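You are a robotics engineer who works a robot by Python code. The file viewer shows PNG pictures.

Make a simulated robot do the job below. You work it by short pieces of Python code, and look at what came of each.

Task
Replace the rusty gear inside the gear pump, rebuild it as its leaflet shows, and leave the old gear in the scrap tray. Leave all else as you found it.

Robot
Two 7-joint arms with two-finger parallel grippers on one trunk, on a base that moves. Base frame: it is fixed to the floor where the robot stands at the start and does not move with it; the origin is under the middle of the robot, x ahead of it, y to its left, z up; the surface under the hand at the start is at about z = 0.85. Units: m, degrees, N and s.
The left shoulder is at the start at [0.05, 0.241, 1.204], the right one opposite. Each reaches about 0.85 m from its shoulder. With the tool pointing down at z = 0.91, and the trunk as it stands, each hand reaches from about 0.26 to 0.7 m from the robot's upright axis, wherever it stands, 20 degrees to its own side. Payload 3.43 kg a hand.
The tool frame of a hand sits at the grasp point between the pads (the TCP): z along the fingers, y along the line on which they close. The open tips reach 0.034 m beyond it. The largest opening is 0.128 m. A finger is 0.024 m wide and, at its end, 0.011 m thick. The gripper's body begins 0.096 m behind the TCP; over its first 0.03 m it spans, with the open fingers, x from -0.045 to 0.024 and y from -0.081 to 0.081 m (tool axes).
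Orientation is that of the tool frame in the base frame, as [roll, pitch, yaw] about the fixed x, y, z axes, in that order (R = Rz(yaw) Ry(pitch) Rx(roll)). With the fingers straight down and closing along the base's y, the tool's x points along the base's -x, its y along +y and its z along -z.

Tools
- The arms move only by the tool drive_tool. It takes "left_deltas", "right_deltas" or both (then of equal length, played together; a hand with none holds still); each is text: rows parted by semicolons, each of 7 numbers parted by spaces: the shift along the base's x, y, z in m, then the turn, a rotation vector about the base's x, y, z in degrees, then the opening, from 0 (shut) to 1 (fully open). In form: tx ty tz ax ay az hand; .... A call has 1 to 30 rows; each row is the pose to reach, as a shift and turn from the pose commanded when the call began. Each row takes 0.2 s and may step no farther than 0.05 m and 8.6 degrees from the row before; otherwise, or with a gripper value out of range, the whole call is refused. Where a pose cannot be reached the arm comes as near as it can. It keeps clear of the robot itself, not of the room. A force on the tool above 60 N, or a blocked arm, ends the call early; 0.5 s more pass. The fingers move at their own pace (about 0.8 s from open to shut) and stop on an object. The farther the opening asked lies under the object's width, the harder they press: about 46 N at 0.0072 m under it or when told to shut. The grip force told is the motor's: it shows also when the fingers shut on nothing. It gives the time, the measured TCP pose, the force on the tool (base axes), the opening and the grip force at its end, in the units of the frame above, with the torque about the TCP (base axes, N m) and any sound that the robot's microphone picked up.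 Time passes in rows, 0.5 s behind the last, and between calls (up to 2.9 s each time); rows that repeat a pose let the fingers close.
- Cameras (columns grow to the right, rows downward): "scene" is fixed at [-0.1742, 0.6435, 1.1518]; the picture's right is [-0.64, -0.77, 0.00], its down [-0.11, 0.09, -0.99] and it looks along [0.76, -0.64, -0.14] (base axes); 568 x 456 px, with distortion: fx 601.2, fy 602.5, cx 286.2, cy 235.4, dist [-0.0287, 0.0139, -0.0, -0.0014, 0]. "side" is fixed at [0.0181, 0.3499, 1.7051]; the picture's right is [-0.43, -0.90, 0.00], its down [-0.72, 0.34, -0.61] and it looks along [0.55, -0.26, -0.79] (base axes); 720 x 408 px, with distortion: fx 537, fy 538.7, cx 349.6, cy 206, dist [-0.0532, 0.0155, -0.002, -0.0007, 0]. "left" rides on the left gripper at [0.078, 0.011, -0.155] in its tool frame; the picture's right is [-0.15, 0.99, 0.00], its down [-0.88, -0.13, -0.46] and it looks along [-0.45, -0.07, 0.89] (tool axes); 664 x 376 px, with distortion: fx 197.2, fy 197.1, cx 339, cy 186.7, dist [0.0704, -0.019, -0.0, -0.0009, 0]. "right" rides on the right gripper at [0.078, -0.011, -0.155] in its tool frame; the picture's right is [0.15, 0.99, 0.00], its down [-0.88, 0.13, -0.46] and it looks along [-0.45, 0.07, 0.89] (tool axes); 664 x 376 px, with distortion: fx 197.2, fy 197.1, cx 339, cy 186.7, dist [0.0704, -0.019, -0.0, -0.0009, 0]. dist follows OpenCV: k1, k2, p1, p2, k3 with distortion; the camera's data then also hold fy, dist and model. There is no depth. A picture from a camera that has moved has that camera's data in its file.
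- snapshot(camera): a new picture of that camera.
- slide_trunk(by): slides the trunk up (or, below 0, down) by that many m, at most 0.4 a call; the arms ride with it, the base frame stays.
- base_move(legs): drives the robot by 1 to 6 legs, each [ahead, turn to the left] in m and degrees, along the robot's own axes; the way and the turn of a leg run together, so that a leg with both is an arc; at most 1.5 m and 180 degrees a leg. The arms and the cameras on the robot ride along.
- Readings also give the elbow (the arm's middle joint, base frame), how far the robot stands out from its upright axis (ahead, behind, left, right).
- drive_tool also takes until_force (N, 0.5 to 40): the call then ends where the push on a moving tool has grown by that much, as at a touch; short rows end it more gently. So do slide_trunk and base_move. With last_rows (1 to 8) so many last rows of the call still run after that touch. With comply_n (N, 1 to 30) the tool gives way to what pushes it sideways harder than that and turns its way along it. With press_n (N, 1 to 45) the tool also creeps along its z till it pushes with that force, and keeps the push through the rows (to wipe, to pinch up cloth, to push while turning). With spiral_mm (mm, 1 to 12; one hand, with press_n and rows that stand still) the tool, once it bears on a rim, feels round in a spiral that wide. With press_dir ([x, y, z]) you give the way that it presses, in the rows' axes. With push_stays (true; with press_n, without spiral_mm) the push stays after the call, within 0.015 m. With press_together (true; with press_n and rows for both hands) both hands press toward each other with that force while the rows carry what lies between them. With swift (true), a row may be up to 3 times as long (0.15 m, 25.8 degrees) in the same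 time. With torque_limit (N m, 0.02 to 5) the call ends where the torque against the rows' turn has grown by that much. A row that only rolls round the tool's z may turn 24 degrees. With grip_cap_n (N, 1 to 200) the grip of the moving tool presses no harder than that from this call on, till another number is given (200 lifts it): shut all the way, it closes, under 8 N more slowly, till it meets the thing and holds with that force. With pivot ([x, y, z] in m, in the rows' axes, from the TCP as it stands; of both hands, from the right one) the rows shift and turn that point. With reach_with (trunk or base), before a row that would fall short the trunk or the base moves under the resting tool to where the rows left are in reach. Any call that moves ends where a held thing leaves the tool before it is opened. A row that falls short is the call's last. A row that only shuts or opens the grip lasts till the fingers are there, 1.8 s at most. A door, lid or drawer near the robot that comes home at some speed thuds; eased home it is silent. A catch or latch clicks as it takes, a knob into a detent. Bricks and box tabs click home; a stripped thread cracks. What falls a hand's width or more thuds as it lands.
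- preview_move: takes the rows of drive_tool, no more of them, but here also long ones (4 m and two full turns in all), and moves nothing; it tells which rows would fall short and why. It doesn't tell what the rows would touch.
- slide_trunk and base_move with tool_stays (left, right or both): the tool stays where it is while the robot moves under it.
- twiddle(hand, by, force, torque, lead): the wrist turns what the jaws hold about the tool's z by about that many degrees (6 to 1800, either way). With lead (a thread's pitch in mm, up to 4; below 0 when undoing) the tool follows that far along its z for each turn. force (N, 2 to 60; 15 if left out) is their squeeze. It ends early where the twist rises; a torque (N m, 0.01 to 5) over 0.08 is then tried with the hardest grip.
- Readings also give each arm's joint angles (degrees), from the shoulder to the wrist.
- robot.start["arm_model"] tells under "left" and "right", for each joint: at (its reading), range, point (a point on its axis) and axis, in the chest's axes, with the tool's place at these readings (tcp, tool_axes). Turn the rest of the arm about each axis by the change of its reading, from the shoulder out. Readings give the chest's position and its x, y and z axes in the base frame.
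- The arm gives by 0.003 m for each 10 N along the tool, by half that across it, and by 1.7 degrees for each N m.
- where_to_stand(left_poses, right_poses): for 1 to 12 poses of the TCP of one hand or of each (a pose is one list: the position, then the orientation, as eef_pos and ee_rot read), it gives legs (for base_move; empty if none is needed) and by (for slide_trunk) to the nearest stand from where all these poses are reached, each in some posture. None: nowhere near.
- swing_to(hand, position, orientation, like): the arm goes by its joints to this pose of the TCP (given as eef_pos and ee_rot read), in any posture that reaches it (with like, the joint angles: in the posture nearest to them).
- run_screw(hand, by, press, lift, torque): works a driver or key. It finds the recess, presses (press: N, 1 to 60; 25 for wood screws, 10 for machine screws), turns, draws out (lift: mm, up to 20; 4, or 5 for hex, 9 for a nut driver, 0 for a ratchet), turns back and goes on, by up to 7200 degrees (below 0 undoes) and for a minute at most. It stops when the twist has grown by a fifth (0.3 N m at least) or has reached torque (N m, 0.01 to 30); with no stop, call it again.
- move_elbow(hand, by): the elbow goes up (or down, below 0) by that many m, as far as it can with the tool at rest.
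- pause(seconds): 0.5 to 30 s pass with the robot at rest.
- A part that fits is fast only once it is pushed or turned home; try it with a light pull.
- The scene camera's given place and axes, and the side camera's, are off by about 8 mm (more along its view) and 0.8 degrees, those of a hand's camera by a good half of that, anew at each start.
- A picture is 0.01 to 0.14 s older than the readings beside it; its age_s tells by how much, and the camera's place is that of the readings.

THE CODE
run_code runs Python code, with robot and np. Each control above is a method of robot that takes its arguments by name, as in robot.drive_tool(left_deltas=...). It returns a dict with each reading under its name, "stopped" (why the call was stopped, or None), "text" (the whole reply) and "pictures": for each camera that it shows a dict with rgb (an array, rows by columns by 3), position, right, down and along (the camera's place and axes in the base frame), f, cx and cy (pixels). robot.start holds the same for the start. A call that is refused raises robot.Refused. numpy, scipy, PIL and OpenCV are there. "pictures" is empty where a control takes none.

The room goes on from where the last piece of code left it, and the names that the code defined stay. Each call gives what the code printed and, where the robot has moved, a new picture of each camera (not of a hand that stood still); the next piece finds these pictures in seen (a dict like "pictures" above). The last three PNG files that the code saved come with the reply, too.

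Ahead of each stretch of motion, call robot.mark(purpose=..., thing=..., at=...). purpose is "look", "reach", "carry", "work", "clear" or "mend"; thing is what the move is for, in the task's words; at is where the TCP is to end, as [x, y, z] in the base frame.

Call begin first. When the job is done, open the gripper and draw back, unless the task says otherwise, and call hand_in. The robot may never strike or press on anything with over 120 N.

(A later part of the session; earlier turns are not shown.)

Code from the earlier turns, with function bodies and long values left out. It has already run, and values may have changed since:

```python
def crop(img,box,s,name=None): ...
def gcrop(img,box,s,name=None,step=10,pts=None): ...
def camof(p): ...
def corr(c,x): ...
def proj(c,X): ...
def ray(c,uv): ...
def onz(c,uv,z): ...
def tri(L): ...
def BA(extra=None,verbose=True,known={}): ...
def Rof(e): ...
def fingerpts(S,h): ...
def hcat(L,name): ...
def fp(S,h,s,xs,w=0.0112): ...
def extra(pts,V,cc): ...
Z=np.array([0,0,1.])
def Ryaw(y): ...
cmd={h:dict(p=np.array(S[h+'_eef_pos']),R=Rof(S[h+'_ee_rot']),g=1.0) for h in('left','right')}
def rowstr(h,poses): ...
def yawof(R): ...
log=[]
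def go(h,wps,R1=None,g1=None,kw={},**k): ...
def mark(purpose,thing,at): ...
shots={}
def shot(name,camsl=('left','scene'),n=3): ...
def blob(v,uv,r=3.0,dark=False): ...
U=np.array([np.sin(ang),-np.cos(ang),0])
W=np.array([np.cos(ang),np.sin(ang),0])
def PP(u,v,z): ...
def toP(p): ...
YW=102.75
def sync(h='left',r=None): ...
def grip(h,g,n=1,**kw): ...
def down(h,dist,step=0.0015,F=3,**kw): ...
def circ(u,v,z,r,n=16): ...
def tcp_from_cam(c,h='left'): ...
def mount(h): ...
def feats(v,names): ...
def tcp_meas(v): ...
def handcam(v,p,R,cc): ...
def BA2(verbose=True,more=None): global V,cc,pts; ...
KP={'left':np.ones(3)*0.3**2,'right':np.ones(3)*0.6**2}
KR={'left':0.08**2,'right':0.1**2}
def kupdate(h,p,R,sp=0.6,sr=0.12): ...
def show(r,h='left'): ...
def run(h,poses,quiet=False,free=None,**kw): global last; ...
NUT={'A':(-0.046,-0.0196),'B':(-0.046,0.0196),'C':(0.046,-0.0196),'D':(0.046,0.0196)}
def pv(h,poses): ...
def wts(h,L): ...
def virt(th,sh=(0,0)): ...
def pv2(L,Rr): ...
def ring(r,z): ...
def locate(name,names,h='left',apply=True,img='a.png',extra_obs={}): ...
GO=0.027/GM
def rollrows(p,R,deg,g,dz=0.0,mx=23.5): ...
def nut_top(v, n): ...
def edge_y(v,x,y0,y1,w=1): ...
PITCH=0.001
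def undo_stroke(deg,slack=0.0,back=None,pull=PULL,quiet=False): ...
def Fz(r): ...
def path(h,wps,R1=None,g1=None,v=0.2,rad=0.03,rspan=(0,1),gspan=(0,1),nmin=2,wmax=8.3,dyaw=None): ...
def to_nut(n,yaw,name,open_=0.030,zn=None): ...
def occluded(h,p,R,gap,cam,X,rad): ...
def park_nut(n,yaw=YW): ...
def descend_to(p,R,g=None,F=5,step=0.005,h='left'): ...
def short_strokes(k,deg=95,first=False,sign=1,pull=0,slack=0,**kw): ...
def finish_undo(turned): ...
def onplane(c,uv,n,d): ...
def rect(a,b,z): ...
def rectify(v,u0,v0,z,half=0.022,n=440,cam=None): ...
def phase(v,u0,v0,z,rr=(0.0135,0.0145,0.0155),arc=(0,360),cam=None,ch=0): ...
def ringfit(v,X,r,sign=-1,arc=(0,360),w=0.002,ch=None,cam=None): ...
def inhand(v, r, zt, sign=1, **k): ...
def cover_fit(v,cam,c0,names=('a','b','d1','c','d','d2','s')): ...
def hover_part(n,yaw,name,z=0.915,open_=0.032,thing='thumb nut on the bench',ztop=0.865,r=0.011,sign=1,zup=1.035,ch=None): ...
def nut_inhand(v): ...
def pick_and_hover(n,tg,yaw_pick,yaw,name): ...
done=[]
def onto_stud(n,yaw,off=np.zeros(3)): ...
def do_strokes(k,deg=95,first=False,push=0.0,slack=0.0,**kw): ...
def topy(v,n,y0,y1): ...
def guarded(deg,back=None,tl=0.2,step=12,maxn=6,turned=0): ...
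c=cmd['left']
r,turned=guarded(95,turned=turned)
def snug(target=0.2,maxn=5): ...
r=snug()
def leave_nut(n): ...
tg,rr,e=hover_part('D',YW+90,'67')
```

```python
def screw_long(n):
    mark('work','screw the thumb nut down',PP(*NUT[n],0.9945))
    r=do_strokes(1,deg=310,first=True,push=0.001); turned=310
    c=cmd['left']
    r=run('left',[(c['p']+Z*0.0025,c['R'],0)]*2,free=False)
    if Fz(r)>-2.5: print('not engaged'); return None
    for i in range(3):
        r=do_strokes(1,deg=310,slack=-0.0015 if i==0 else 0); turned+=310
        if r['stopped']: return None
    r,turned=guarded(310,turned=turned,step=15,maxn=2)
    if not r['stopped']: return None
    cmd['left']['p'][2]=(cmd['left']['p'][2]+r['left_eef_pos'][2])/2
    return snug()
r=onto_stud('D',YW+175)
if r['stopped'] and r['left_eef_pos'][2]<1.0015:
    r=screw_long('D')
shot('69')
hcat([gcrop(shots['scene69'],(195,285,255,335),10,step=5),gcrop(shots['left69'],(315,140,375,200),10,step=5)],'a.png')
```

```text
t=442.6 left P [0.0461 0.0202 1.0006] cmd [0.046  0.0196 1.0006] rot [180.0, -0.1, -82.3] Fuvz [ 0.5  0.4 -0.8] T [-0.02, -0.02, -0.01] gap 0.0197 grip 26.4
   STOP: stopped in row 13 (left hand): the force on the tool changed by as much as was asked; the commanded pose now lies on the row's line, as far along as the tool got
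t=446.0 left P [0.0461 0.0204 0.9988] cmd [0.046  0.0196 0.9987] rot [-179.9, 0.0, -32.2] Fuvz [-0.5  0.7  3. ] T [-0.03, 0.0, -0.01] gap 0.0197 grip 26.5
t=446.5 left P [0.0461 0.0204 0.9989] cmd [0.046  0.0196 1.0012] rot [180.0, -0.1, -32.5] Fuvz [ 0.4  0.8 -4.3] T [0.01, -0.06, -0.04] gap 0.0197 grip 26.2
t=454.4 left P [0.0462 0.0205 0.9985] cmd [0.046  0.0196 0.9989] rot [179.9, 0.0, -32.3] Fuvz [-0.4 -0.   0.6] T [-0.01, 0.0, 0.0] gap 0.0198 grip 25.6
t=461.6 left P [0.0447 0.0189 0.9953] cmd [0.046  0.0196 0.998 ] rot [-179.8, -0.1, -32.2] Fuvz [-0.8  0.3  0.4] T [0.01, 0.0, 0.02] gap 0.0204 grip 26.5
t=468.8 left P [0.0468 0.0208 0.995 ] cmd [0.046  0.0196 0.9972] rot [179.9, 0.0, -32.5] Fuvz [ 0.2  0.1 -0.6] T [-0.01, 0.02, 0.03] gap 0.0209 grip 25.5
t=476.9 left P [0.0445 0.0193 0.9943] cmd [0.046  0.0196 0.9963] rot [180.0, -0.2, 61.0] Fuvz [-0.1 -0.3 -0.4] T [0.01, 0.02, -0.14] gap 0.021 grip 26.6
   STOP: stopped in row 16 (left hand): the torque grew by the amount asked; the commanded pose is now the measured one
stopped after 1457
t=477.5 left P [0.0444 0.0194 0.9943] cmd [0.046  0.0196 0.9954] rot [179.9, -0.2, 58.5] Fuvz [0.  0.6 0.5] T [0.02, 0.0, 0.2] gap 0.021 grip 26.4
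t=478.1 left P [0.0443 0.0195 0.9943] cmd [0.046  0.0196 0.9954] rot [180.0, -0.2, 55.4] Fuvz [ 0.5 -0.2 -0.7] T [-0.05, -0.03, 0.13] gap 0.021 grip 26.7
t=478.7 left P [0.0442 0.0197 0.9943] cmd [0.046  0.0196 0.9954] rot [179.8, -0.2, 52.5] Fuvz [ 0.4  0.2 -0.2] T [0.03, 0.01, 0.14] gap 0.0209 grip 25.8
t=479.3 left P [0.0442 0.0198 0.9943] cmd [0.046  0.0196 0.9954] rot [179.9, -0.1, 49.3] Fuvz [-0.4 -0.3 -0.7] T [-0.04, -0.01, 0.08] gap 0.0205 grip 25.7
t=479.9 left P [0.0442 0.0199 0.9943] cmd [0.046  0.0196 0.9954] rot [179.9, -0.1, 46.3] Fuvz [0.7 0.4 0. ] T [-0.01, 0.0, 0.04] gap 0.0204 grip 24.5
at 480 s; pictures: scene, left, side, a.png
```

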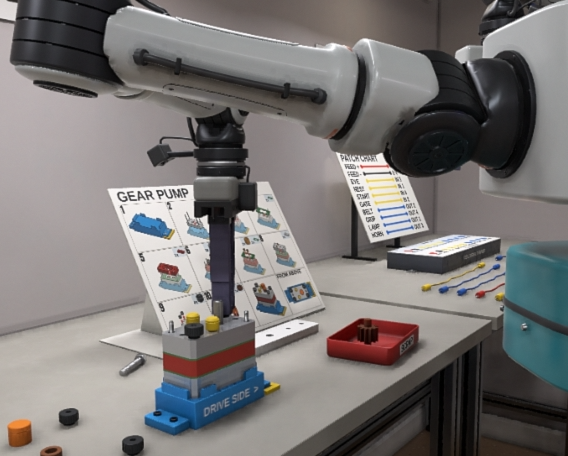

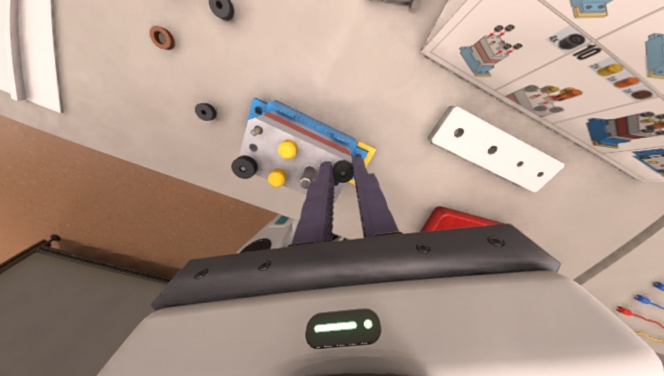

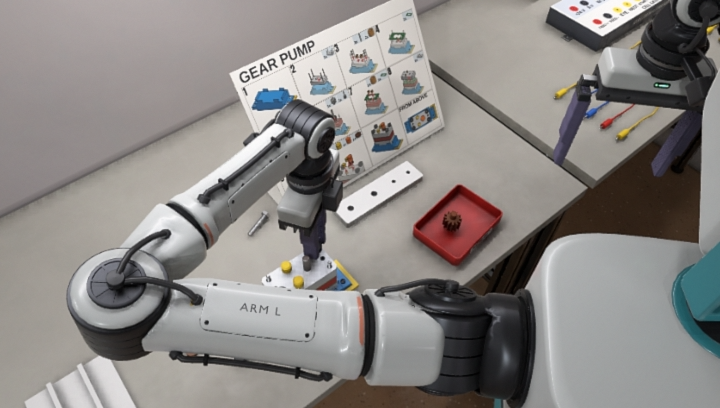

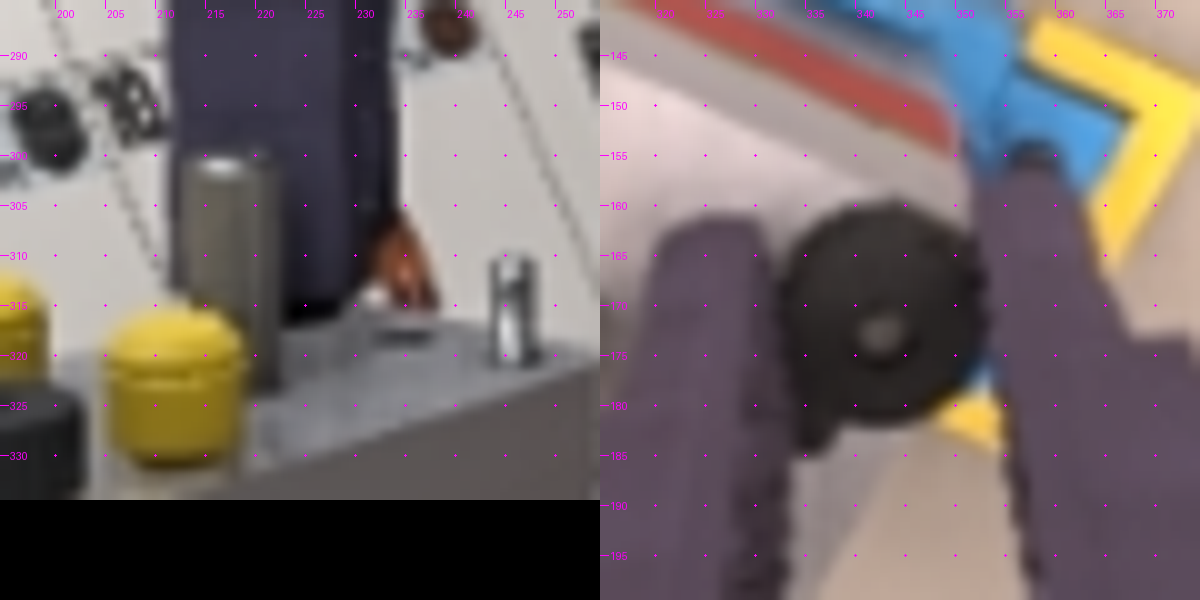

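```python
print([(l['clock'],l.get('heard')) for l in log if l.get('heard')])
def snug(target=0.14,maxn=2):
    for i in range(maxn):
        c=cmd['left']; r=run('left',rollrows(c['p'],c['R'],-3,0.0,mx=1.5),free=False)
        if r['left_wrist_torque'][2]>target or r['stopped']: break
    return r
cmd['left']['p']=PP(0.0452,0.0196,0.9945)
leave_nut('D')
YB=YW+42.5
tg,rr,e=hover_part('B',YW,'70')
gcrop(shots['scene70'],(150,290,280,350),9,'c.png')
if abs(rr-0.011)<0.001 and e<0.25 and np.linalg.norm((tg-cmd['left']['p'])[:2])<0.003:
    ih=pick_and_hover('B',tg,YW,YB,'71')
    gcrop(shots['scene71'],(140,280,210,340),12,'b.png',step=5)
```

```text
[(8.2, 'pop')]
t=483.8 left P [-0.1396 -0.0207  0.9141] cmd [-0.1396 -0.0203  0.9145] rot [180.0, -0.2, 103.0] Fuvz [ 1.5 -0.2 -0.9] T [-0.03, 0.03, 0.02] gap 0.0324 grip 0.0
part [-0.1408 -0.0203  0.865 ] r 11.16 e 0.12 from hand [-0.1  1.5]
t=485.2 left P [-0.1412 -0.0193  0.8914] cmd [-0.1411 -0.0198  0.8913] rot [180.0, -0.2, 103.0] Fuvz [-0.5  0.1 -0.3] T [0.02, 0.0, 0.0] gap 0.0324 grip 0.1
t=486.1 left P [-0.1414 -0.0193  0.8913] cmd [-0.1411 -0.0198  0.8913] rot [-180.0, -0.1, 102.5] Fuvz [0.1 0.2 0.2] T [-0.02, 0.01, 0.0] gap 0.0205 grip 26.9
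t=488.4 left P [-0.0457  0.0191  1.0145] cmd [-0.0459  0.0194  1.0139] rot [179.7, 0.0, 145.0] Fuvz [-0.1  0.   0.2] T [-0.01, 0.0, 0.0] gap 0.0205 grip 26.7
loc [-0.0453  0.0194  1.0145] tip [-0.0454  0.0195  0.9805] [179.7   -0.03 145.12] vs read [-0.3 -0.4  0.4] vs cmd [ 0.2 -0.6  0.6] {'dw1': 0.72, 'dw2': 0.46, 'fLN': 0.22, 'fLF': 0.14, 'sA': 0.19}
in hand ((array([-0.49,  0.16, 26.5 ]), np.float64(10.32), np.float64(0.08)), (array([ 0.03, -0.01, 26.5 ]), np.float64(3.31), np.float64(0.04)))
at 488 s; pictures: scene, left, side, c.png, a.png, b.png
```

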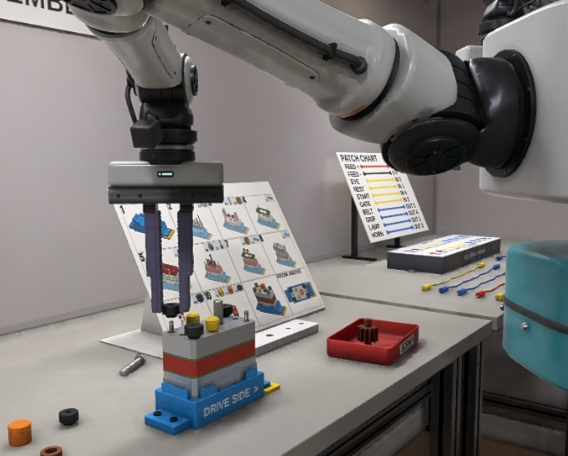

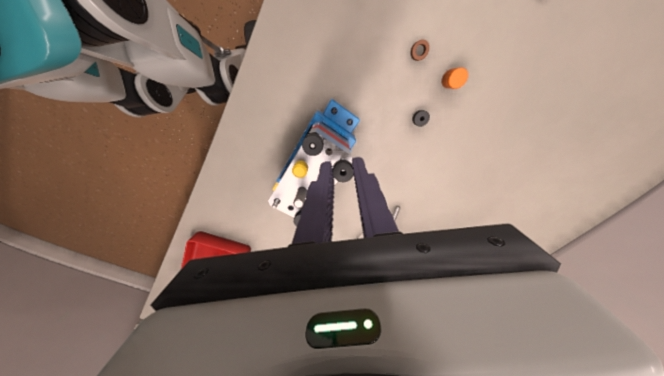

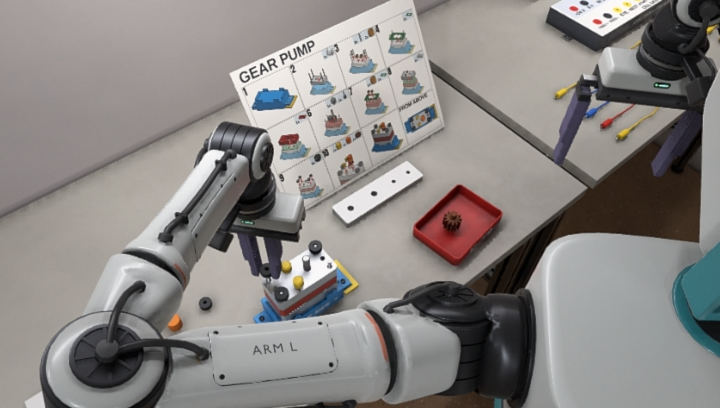

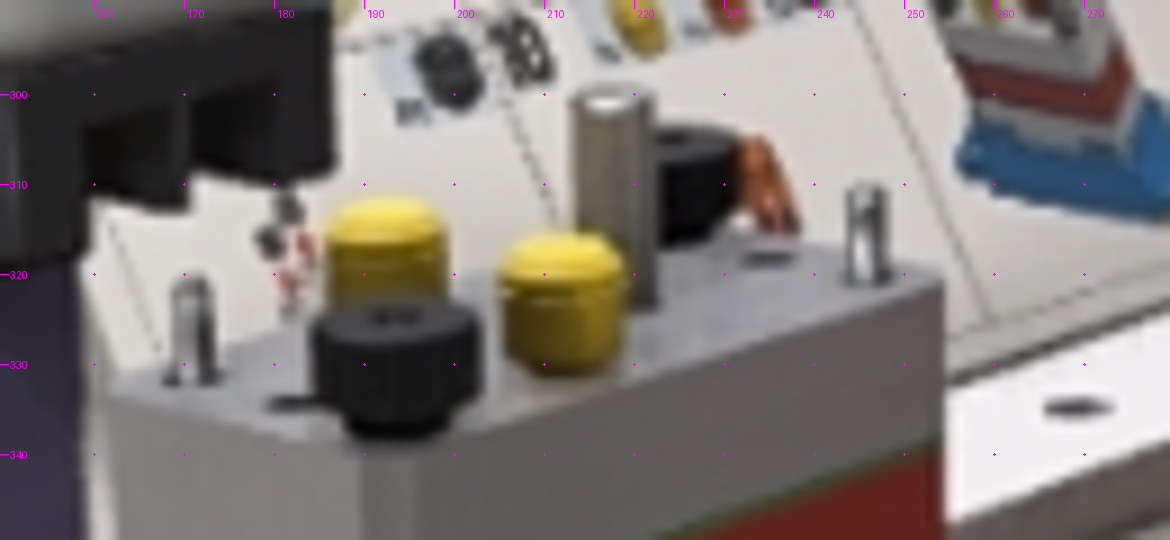

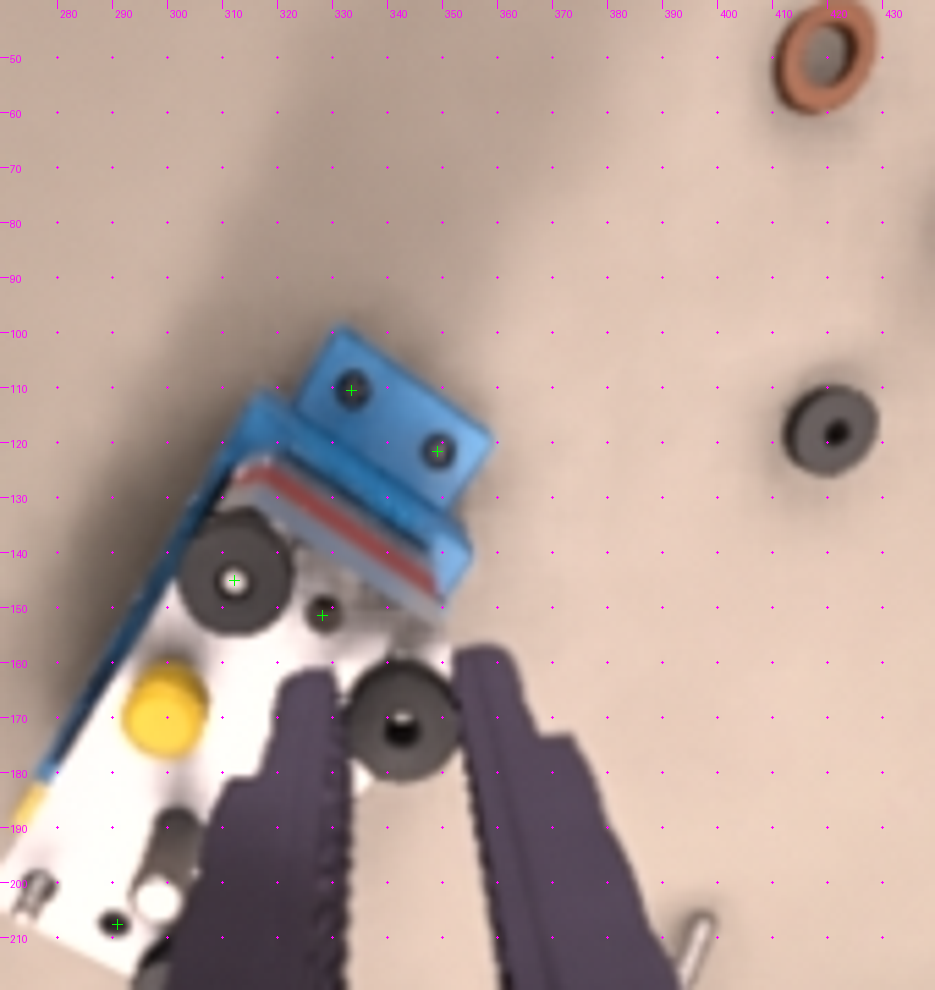

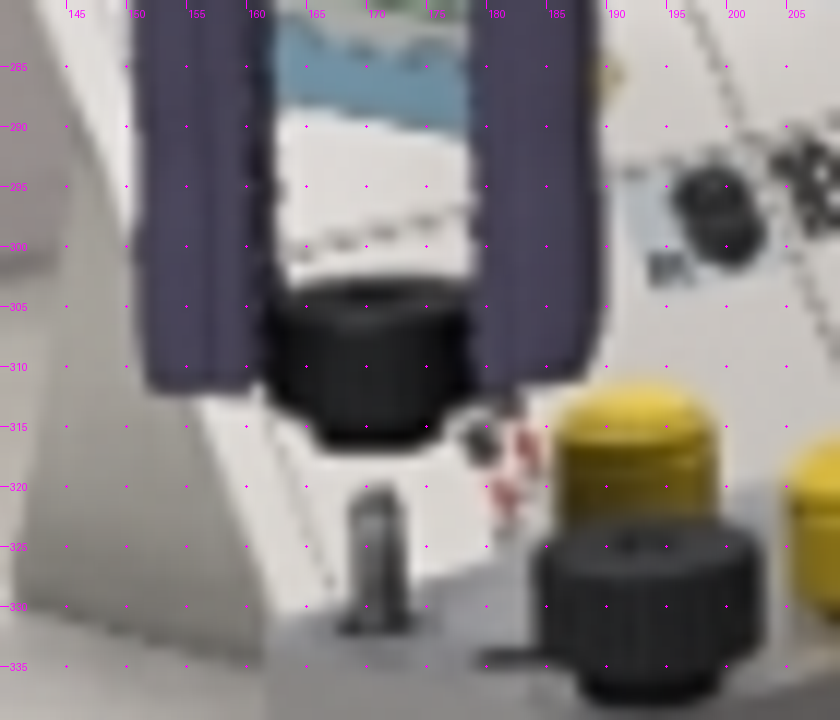

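```python
def screw_short(n):
    mark('work','screw the thumb nut down',PP(*NUT[n],0.9945))
    r=do_strokes(2,first=True,push=0.001); turned=190
    c=cmd['left']
    r=run('left',[(c['p']+Z*0.0028,c['R'],0)]*2,free=False)
    if Fz(r)>-2.5: print('not engaged'); return None
    sl=-0.0018
    for k in (3,3,3,3):
        c=cmd['left']; p=c['p'].copy(); R=c['R']; rows=[]
        for j in range(k):
            rows+=[(p,R,GO)]+rollrows(p,R,95,GO,dz=sl,mx=23.9); sl=0; p,R,_=rows[-1]
            rows+=[(p,R,0.0)]+rollrows(p,R,-95,0.0,dz=-PITCH*95/360,mx=23.9); p,R,_=rows[-1]
        r=run('left',rows,free=False); turned+=95*k
        if r['stopped']: return None
    r,turned=guarded(95,turned=turned,maxn=4)
    if not r['stopped']: return None
    cmd['left']['p'][2]=(cmd['left']['p'][2]+r['left_eef_pos'][2])/2
    return snug()
r=onto_stud('B',YB)
if r['stopped'] and r['left_eef_pos'][2]<1.0015:
    r=screw_short('B')
shot('72')
hcat([gcrop(shots['scene72'],(145,295,205,345),10,step=5),gcrop(shots['left72'],(315,140,375,200),10,step=5)],'a.png')
```

```text
t=491.1 left P [-0.0456  0.0202  0.9987] cmd [-0.046   0.0196  0.9987] rot [-179.8, 0.0, 145.0] Fuvz [-0.5  0.4  0.6] T [-0.03, 0.01, -0.03] gap 0.0204 grip 26.2
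   STOP: stopped in row 11 (left hand): the force on the tool changed by as much as was asked; the commanded pose now lies on the row's line, as far along as the tool got
t=496.4 left P [-0.0456  0.0195  0.9983] cmd [-0.046   0.0196  0.9972] rot [-180.0, 0.4, 50.1] Fuvz [ 1.3 -1.8  2.4] T [-0.01, 0.02, 0.03] gap 0.0199 grip 24.3
t=496.8 left P [-0.0455  0.0195  0.9983] cmd [-0.046   0.0196  1.    ] rot [-179.9, 0.2, 50.0] Fuvz [ 0.9 -1.7 -5.2] T [-0.12, 0.0, 0.06] gap 0.0199 grip 24.7
t=507.3 left P [-0.0451  0.0181  0.9982] cmd [-0.046   0.0196  0.9974] rot [-179.9, 0.0, 50.0] Fuvz [-0.9 -0.5  0.3] T [0.0, -0.04, 0.01] gap 0.0199 grip 25.7
t=517.6 left P [-0.0452  0.02    0.9968] cmd [-0.046   0.0196  0.9966] rot [-179.8, -0.2, 49.9] Fuvz [-0.3 -0.4 -0.6] T [-0.05, 0.02, 0.02] gap 0.0208 grip 26.9
t=527.7 left P [-0.0455  0.0192  0.9959] cmd [-0.046   0.0196  0.9958] rot [-180.0, 0.0, 49.9] Fuvz [-0.6  0.3 -0.2] T [-0.06, 0.01, 0.01] gap 0.0209 grip 26.1
t=537.9 left P [-0.0461  0.0187  0.9967] cmd [-0.046   0.0196  0.995 ] rot [-179.9, -0.1, 50.3] Fuvz [-0.3 -0.6  0.1] T [-0.04, 0.07, 0.01] gap 0.0199 grip 26.4
t=542.8 left P [-0.0461  0.0189  0.9967] cmd [-0.046   0.0196  0.9947] rot [-179.6, -0.1, 50.1] Fuvz [-1.4  0.3  0.2] T [0.03, -0.05, 0.01] gap 0.0196 grip 27.0
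t=547.0 left P [-0.0465  0.019   0.9963] cmd [-0.046   0.0196  0.9947] rot [-179.8, 0.0, 86.7] Fuvz [-1.  -0.1  0.2] T [-0.01, -0.03, -0.15] gap 0.0196 grip 26.1
   STOP: stopped in row 6 (left hand): the torque grew by the amount asked; the commanded pose is now the measured one
stopped after 1484
t=547.7 left P [-0.0465  0.0191  0.9963] cmd [-0.046   0.0196  0.9954] rot [-179.9, -0.1, 84.8] Fuvz [ 0.7  0.1 -0.7] T [0.01, -0.06, 0.25] gap 0.0196 grip 25.8
at 548 s; pictures: scene, left, side, a.png
```

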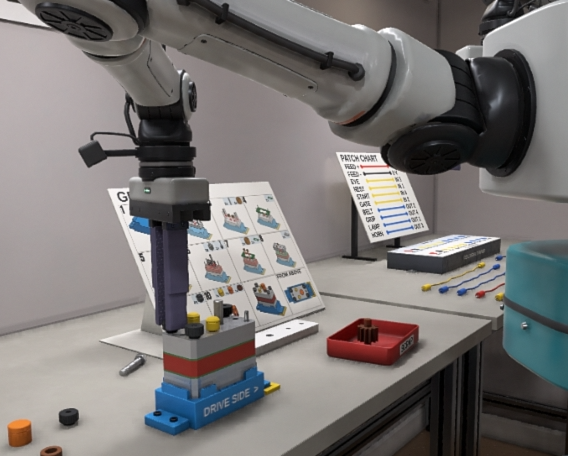

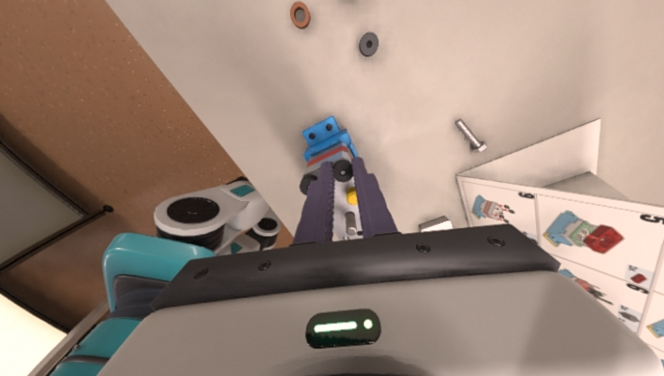

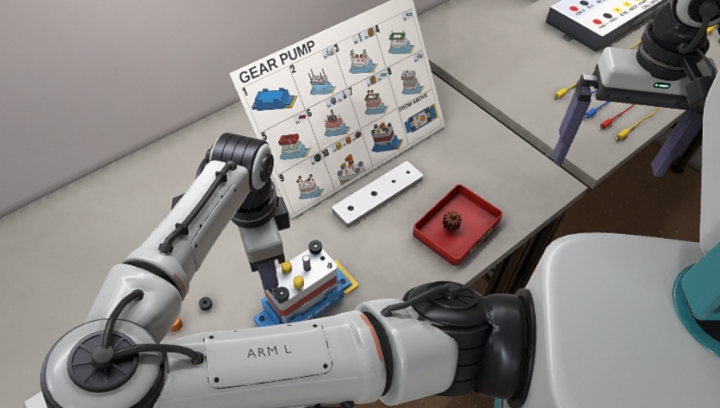

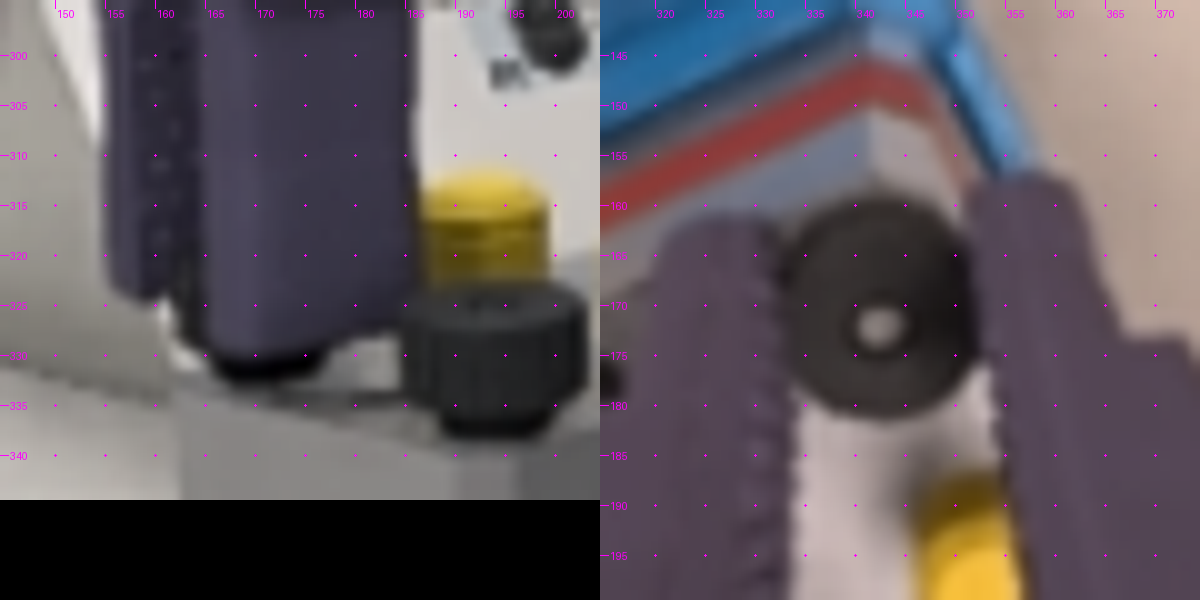

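```python
leave_nut('B')
tg,rr,e=hover_part('C',YW+90,'73')
gcrop(shots['scene73'],(150,290,280,350),9,'c.png')
if abs(rr-0.011)<0.001 and e<0.25 and np.linalg.norm((tg-cmd['left']['p'])[:2])<0.003:
    ih=pick_and_hover('C',tg,YW+90,YW+175,'74')
    gcrop(shots['scene74'],(210,275,280,335),12,'b.png',step=5)
```

```text
t=553.0 left P [-0.1405  0.0997  0.9155] cmd [-0.1403  0.0998  0.9153] rot [-179.9, -0.3, -166.6] Fuvz [-0.2  0.  -1.2] T [0.01, 0.0, 0.01] gap 0.0317 grip 0.0
part [-0.1396  0.0997  0.865 ] r 11.06 e 0.09 from hand [-0.1 -0.9]
t=554.4 left P [-0.1386  0.0987  0.8903] cmd [-0.1391  0.0992  0.8909] rot [179.8, 0.0, -167.4] Fuvz [-0.2  0.2  0. ] T [0.0, -0.01, 0.03] gap 0.0317 grip 0.0
t=555.6 left P [-0.1388  0.0986  0.8912] cmd [-0.1391  0.0992  0.8909] rot [-179.9, 0.3, -167.2] Fuvz [-0.  -0.1  0.1] T [0.0, -0.03, 0.0] gap 0.021 grip 27.9
t=559.3 left P [ 0.0464 -0.0189  1.0128] cmd [ 0.0461 -0.0193  1.0132] rot [-179.8, 0.2, -82.2] Fuvz [ 0.3 -0.3  0.1] T [-0.02, 0.0, 0.01] gap 0.021 grip 27.1
loc [ 0.0464 -0.0193  1.0132] tip [ 0.0463 -0.0193  0.9792] [179.98   0.11 -82.19] vs read [-0.2 -0.6  0. ] vs cmd [ 0.1 -0.2 -0.1] {'fRN': 0.13, 'fRF': 0.27, 'sD': 0.21}
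in hand ((array([-0.51, -0.34, 26.5 ]), np.float64(11.4), np.float64(0.07)), (array([-1.98, -0.28, 26.5 ]), np.float64(2.79), np.float64(0.15)))
at 559 s; pictures: scene, left, side, c.png, a.png, b.png
```

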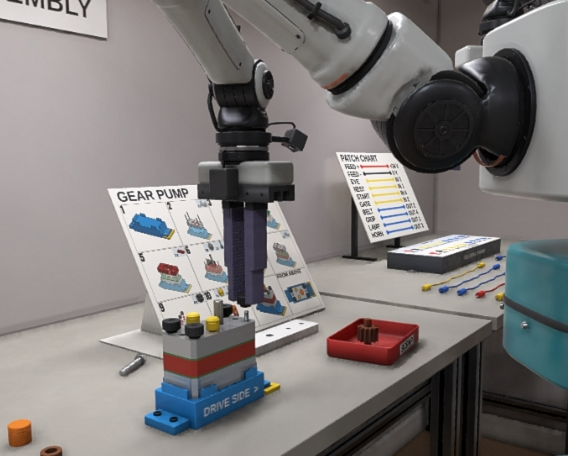

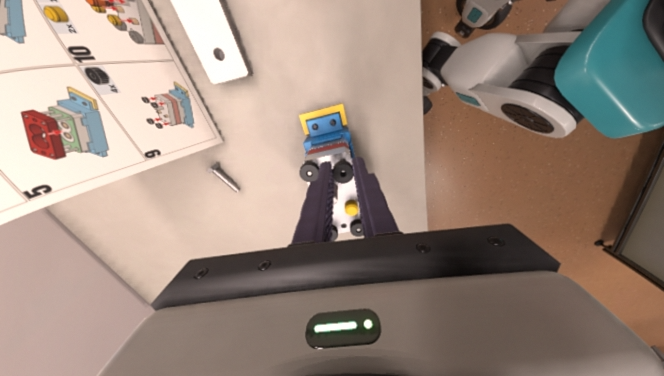

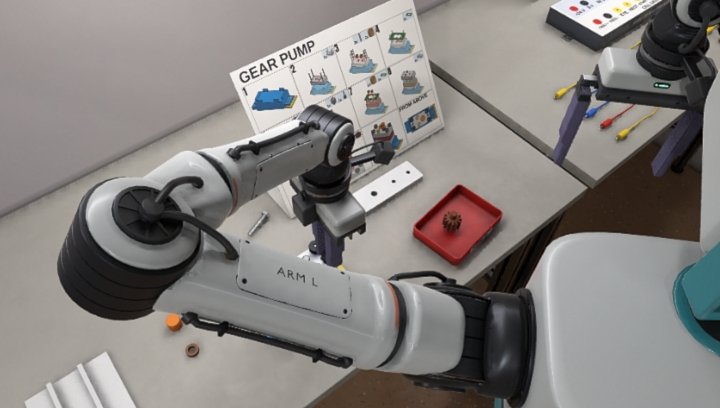

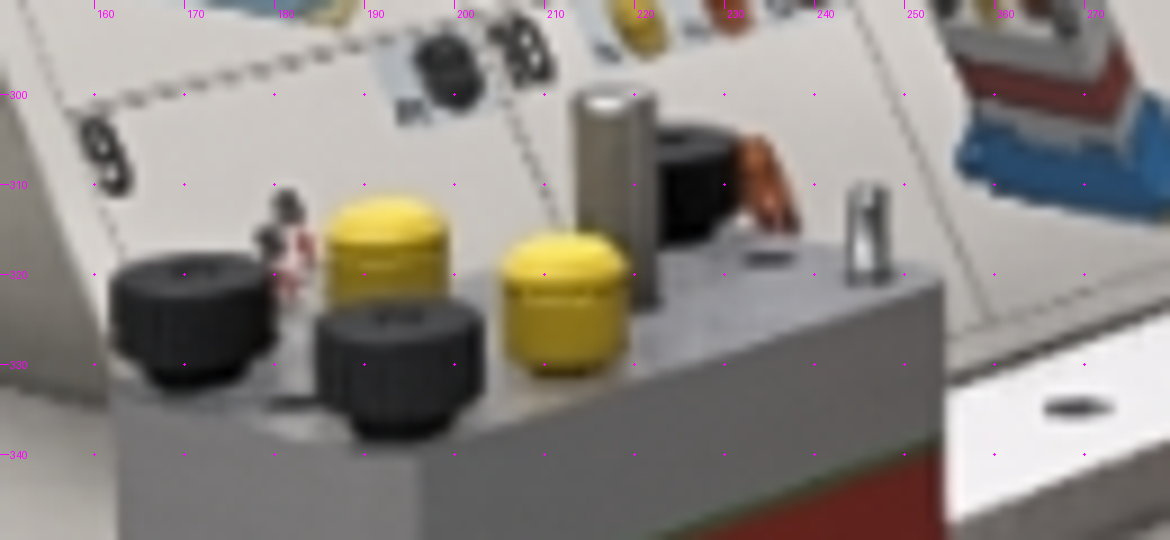

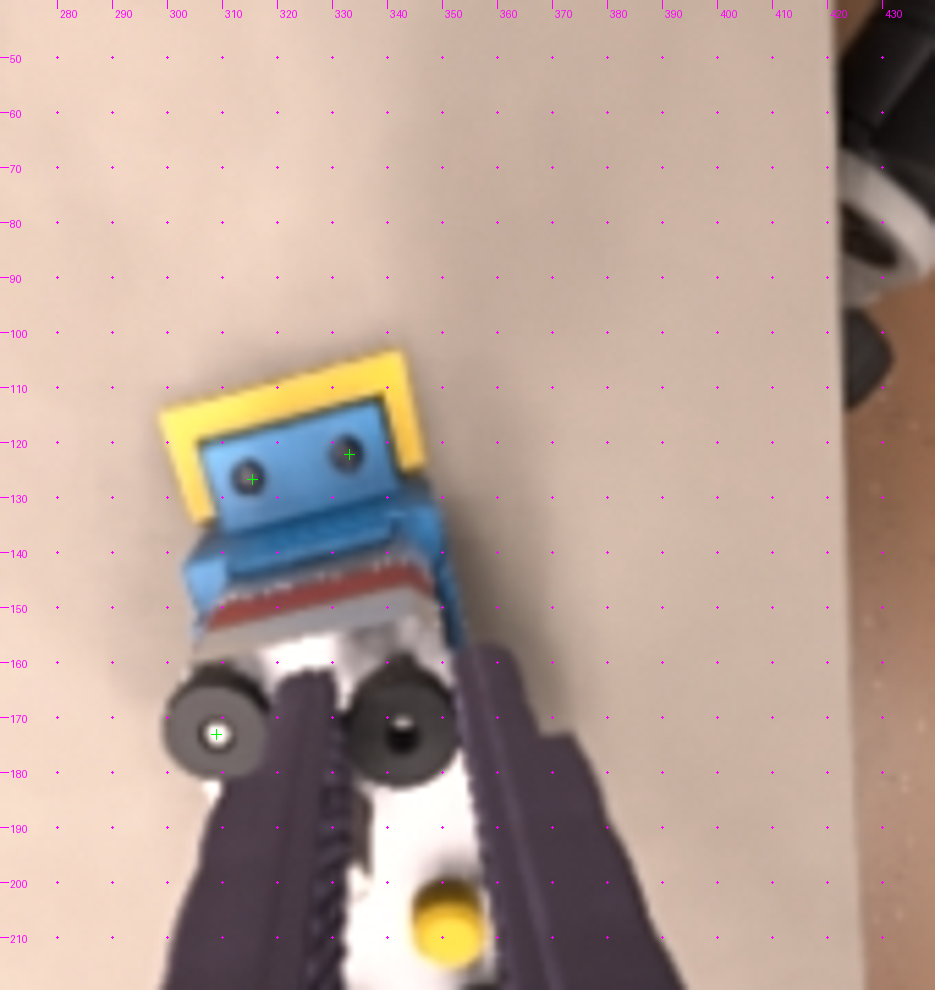

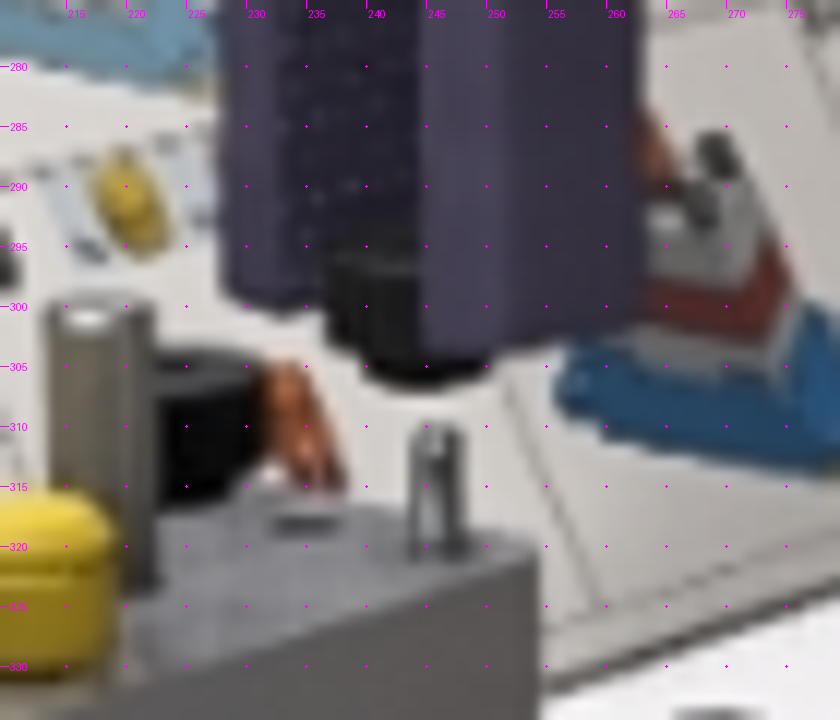

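```python
off=U*0.0013
r=onto_stud('C',YW+175,off=off)
if r['stopped'] and r['left_eef_pos'][2]<1.0015:
    mark('work','screw the thumb nut down',PP(*NUT['C'],0.9945))
    c=cmd['left']; ax=c['p']-off-Z*0.001
    rows=[(ax+off,c['R'],0.0)]+[(p+R@c['R'].T@off,R,g) for p,R,g in rollrows(ax,c['R'],-310,0.0,dz=-PITCH*310/360,mx=23.9)]
    try:
        r=run('left',rows,free=False); ok=True
    except robot.Refused as e:
        print('refused',e); ok=False
    if ok:
        c=cmd['left']; axz=c['p'][2]+0.001
        r=run('left',[(c['p']+Z*0.0027,c['R'],0)]*2,free=False)
shot('75')
hcat([gcrop(shots['scene75'],(215,285,275,335),10,step=5),gcrop(shots['left75'],(315,140,375,200),10,step=5)],'a.png')
```

```text
t=561.4 left P [ 0.047  -0.0191  1.0062] cmd [ 0.0473 -0.0196  1.0062] rot [-179.8, 0.2, -82.2] Fuvz [-1.5  0.6  0.6] T [-0.01, 0.01, 0.01] gap 0.021 grip 26.9
   STOP: stopped in row 8 (left hand): the force on the tool changed by as much as was asked; the commanded pose now lies on the row's line, as far along as the tool got
at 561 s; pictures: scene, left, side, a.png
```

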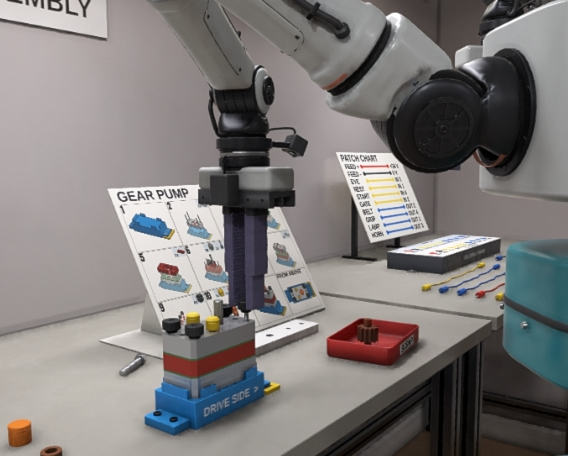

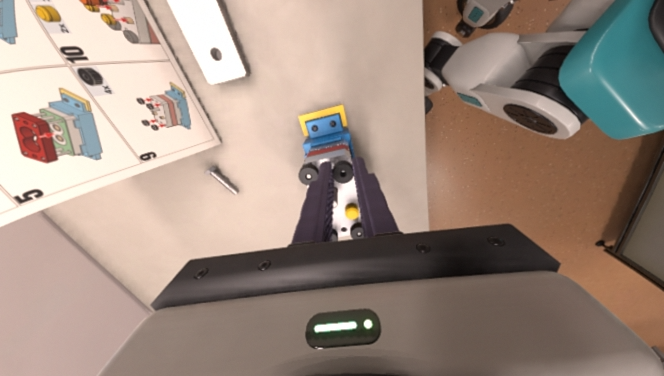

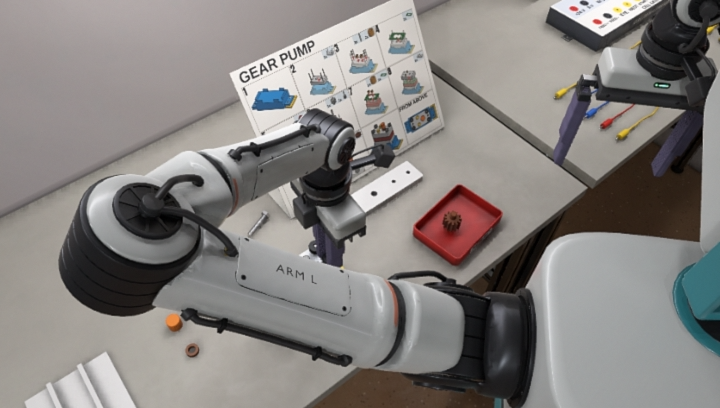

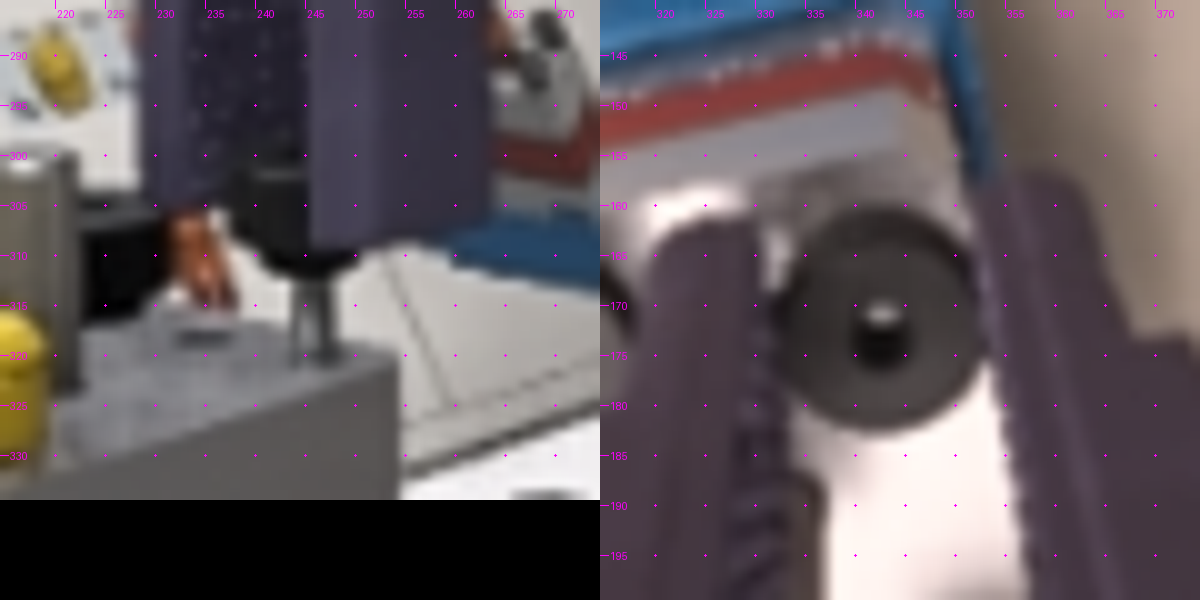

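```python
F=locate('75',['fRN','fRF','sD'],apply=False,img=None)
for v_ in('left74','left75','left68','left71','left62','left16'):
    print(v_,inhand(v_,0.011,0.0265,sign=1,arc=(-75,75),w=0.0025),inhand(v_,0.011,0.0265,sign=-1*-1,arc=(120,240),w=0.0025))
shot('75',('side',))
hcat([gcrop(shots['scene'+k],(232,296,260,326),20,step=5) for k in('74','75')],'a.png')
hcat([gcrop(shots['left'+k],(330,158,356,186),18,step=5) for k in('74','75','68')],'b.png')
for v_,y in(('scene74',305),('scene75',310),('scene75',316),('scene74',316)):
    print(v_,y,shots[v_][y,236:254].astype(float).mean(1).round(0))
```

```text
loc [ 0.0472 -0.0199  1.0065] tip [ 0.0471 -0.0198  0.9725] [-179.91    0.18  -82.19] vs read [-0.6 -0.9 -0.2] vs cmd [-0.3  0.1  0.3] {'fRN': 0.19, 'fRF': 0.24}
left74 (array([-0.97, -0.32, 26.5 ]), np.float64(10.97), np.float64(0.06)) (array([ 3.63,  0.19, 26.5 ]), np.float64(9.72), np.float64(0.14))
left75 (array([-1.31, -0.25, 26.5 ]), np.float64(10.69), np.float64(0.09)) (array([ 3.11,  0.27, 26.5 ]), np.float64(10.15), np.float64(0.04))
Traceback (most recent call last):
  File "code83", line 4, in <module>
    print(v_,inhand(v_,0.011,0.0265,sign=1,arc=(-75,75),w=0.0025),inhand(v_,0.011,0.0265,sign=-1*-1,arc=(120,240),w=0.0025))
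                                                                  ~~~~~~^^^^^^^^^^^^^^^^^^^^^^^^^^^^^^^^^^^^^^^^^^^^^^^^^^^
  File "code64", line 8, in inhand
    R=RP; p=PP(0,0,1.0); cam=handcam(v,p,R,cc); X,rr,e=ringfit(v,p+R[:,2]*zt,r,sign=sign,cam=cam,**k)
                                                       ~~~~~~~^^^^^^^^^^^^^^^^^^^^^^^^^^^^^^^^^^^^^^^
  File "code63", line 17, in ringfit
    E=np.array(E); wt=np.clip(E[:,3]/np.median(E[:,3]),0,1)
                              ~^^^^^
IndexError: too many indices for array: array is 1-dimensional, but 2 were indexed
at 561 s; pictures: none, as the robot has not moved
```

```python
for v_ in('left75','left68','left71','left62','left16'):
    print(v_,inhand(v_,0.011,0.0265,sign=1,arc=(-75,75),w=0.0025))
hcat([gcrop(shots['scene'+k],(232,296,260,326),20,step=5) for k in('74','75')],'a.png')
hcat([gcrop(shots['left'+k],(330,158,356,186),18,step=5) for k in('74','75','68')],'b.png')
for v_,y in(('scene74',305),('scene75',310),('scene75',316),('scene74',316)):
    print(v_,y,shots[v_][y,236:254].astype(float).mean(1).round(0))
```

```text
left75 (array([-1.31, -0.25, 26.5 ]), np.float64(10.69), np.float64(0.09))
left68 (array([ 0.24, -0.01, 26.5 ]), np.float64(10.6), np.float64(0.03))
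left71 (array([-0.63,  0.19, 26.5 ]), np.float64(10.2), np.float64(0.09))
left62 (array([ 0.31,  0.05, 26.5 ]), np.float64(10.64), np.float64(0.08))
left16 (array([ 0.41, -0.11, 26.5 ]), np.float64(10.59), np.float64(0.06))
scene74 305 [214. 210. 206. 186.  69.  13.  16.  19.  19.  19.  18.  15.  13.  16.  59. 143. 180. 189.]
scene75 310 [ 95. 148. 207. 188. 131.  41.  13.  18.  20.  19.  24.  24.  21.  19.  42. 119. 148. 146.]
scene75 316 [140. 128. 133. 186. 198. 204. 209. 207. 106. 105.  84.  54. 118. 200. 206. 202. 202. 199.]
scene74 316 [142. 130. 138. 188. 198. 204. 208. 206. 114. 132. 104.  65. 121. 199. 207. 205. 203. 202.]
at 561 s; pictures: a.png, b.png
```

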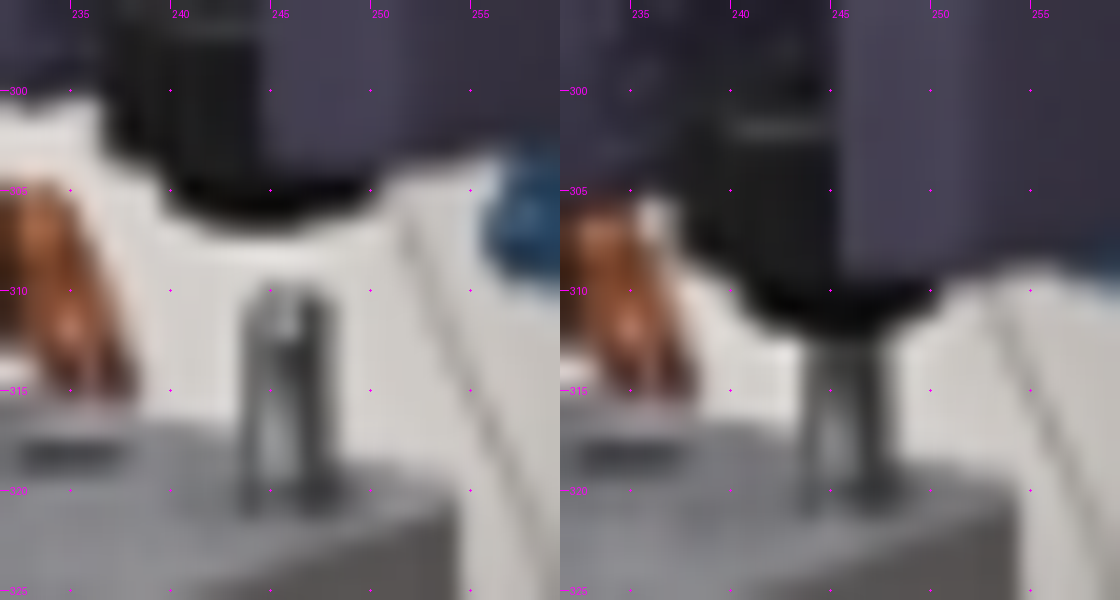

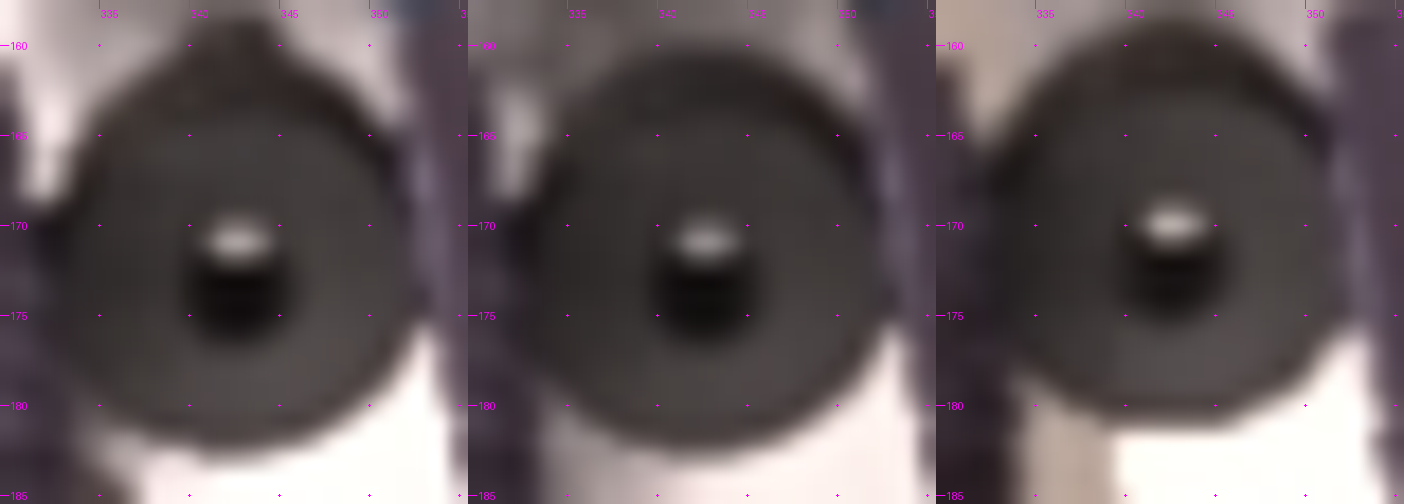

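```python
c=cmd['left']; tg=c['p']-U*0.0004+W*0.0001; z0=tg[2]; tg[2]=0
zs=[z0+0.0003]+list(np.arange(z0-0.001,0.9945,-0.0013))
r=run('left',[(tg+Z*z,c['R'],0) for z in zs],until_force=6,free=False)
shot('76')
hcat([gcrop(shots['scene76'],(215,285,275,335),10,step=5),gcrop(shots['left76'],(315,140,375,200),10,step=5)],'a.png')
```

```text
t=564.1 left P [ 0.0468 -0.0192  0.9966] cmd [ 0.0469 -0.0195  0.9966] rot [-179.8, 0.2, -82.2] Fuvz [-0.8 -0.5  1.1] T [0.02, 0.0, 0.01] gap 0.021 grip 26.9
   STOP: stopped in row 10 (left hand): the force on the tool changed by as much as was asked; the commanded pose now lies on the row's line, as far along as the tool got
at 564 s; pictures: scene, left, side, a.png
```

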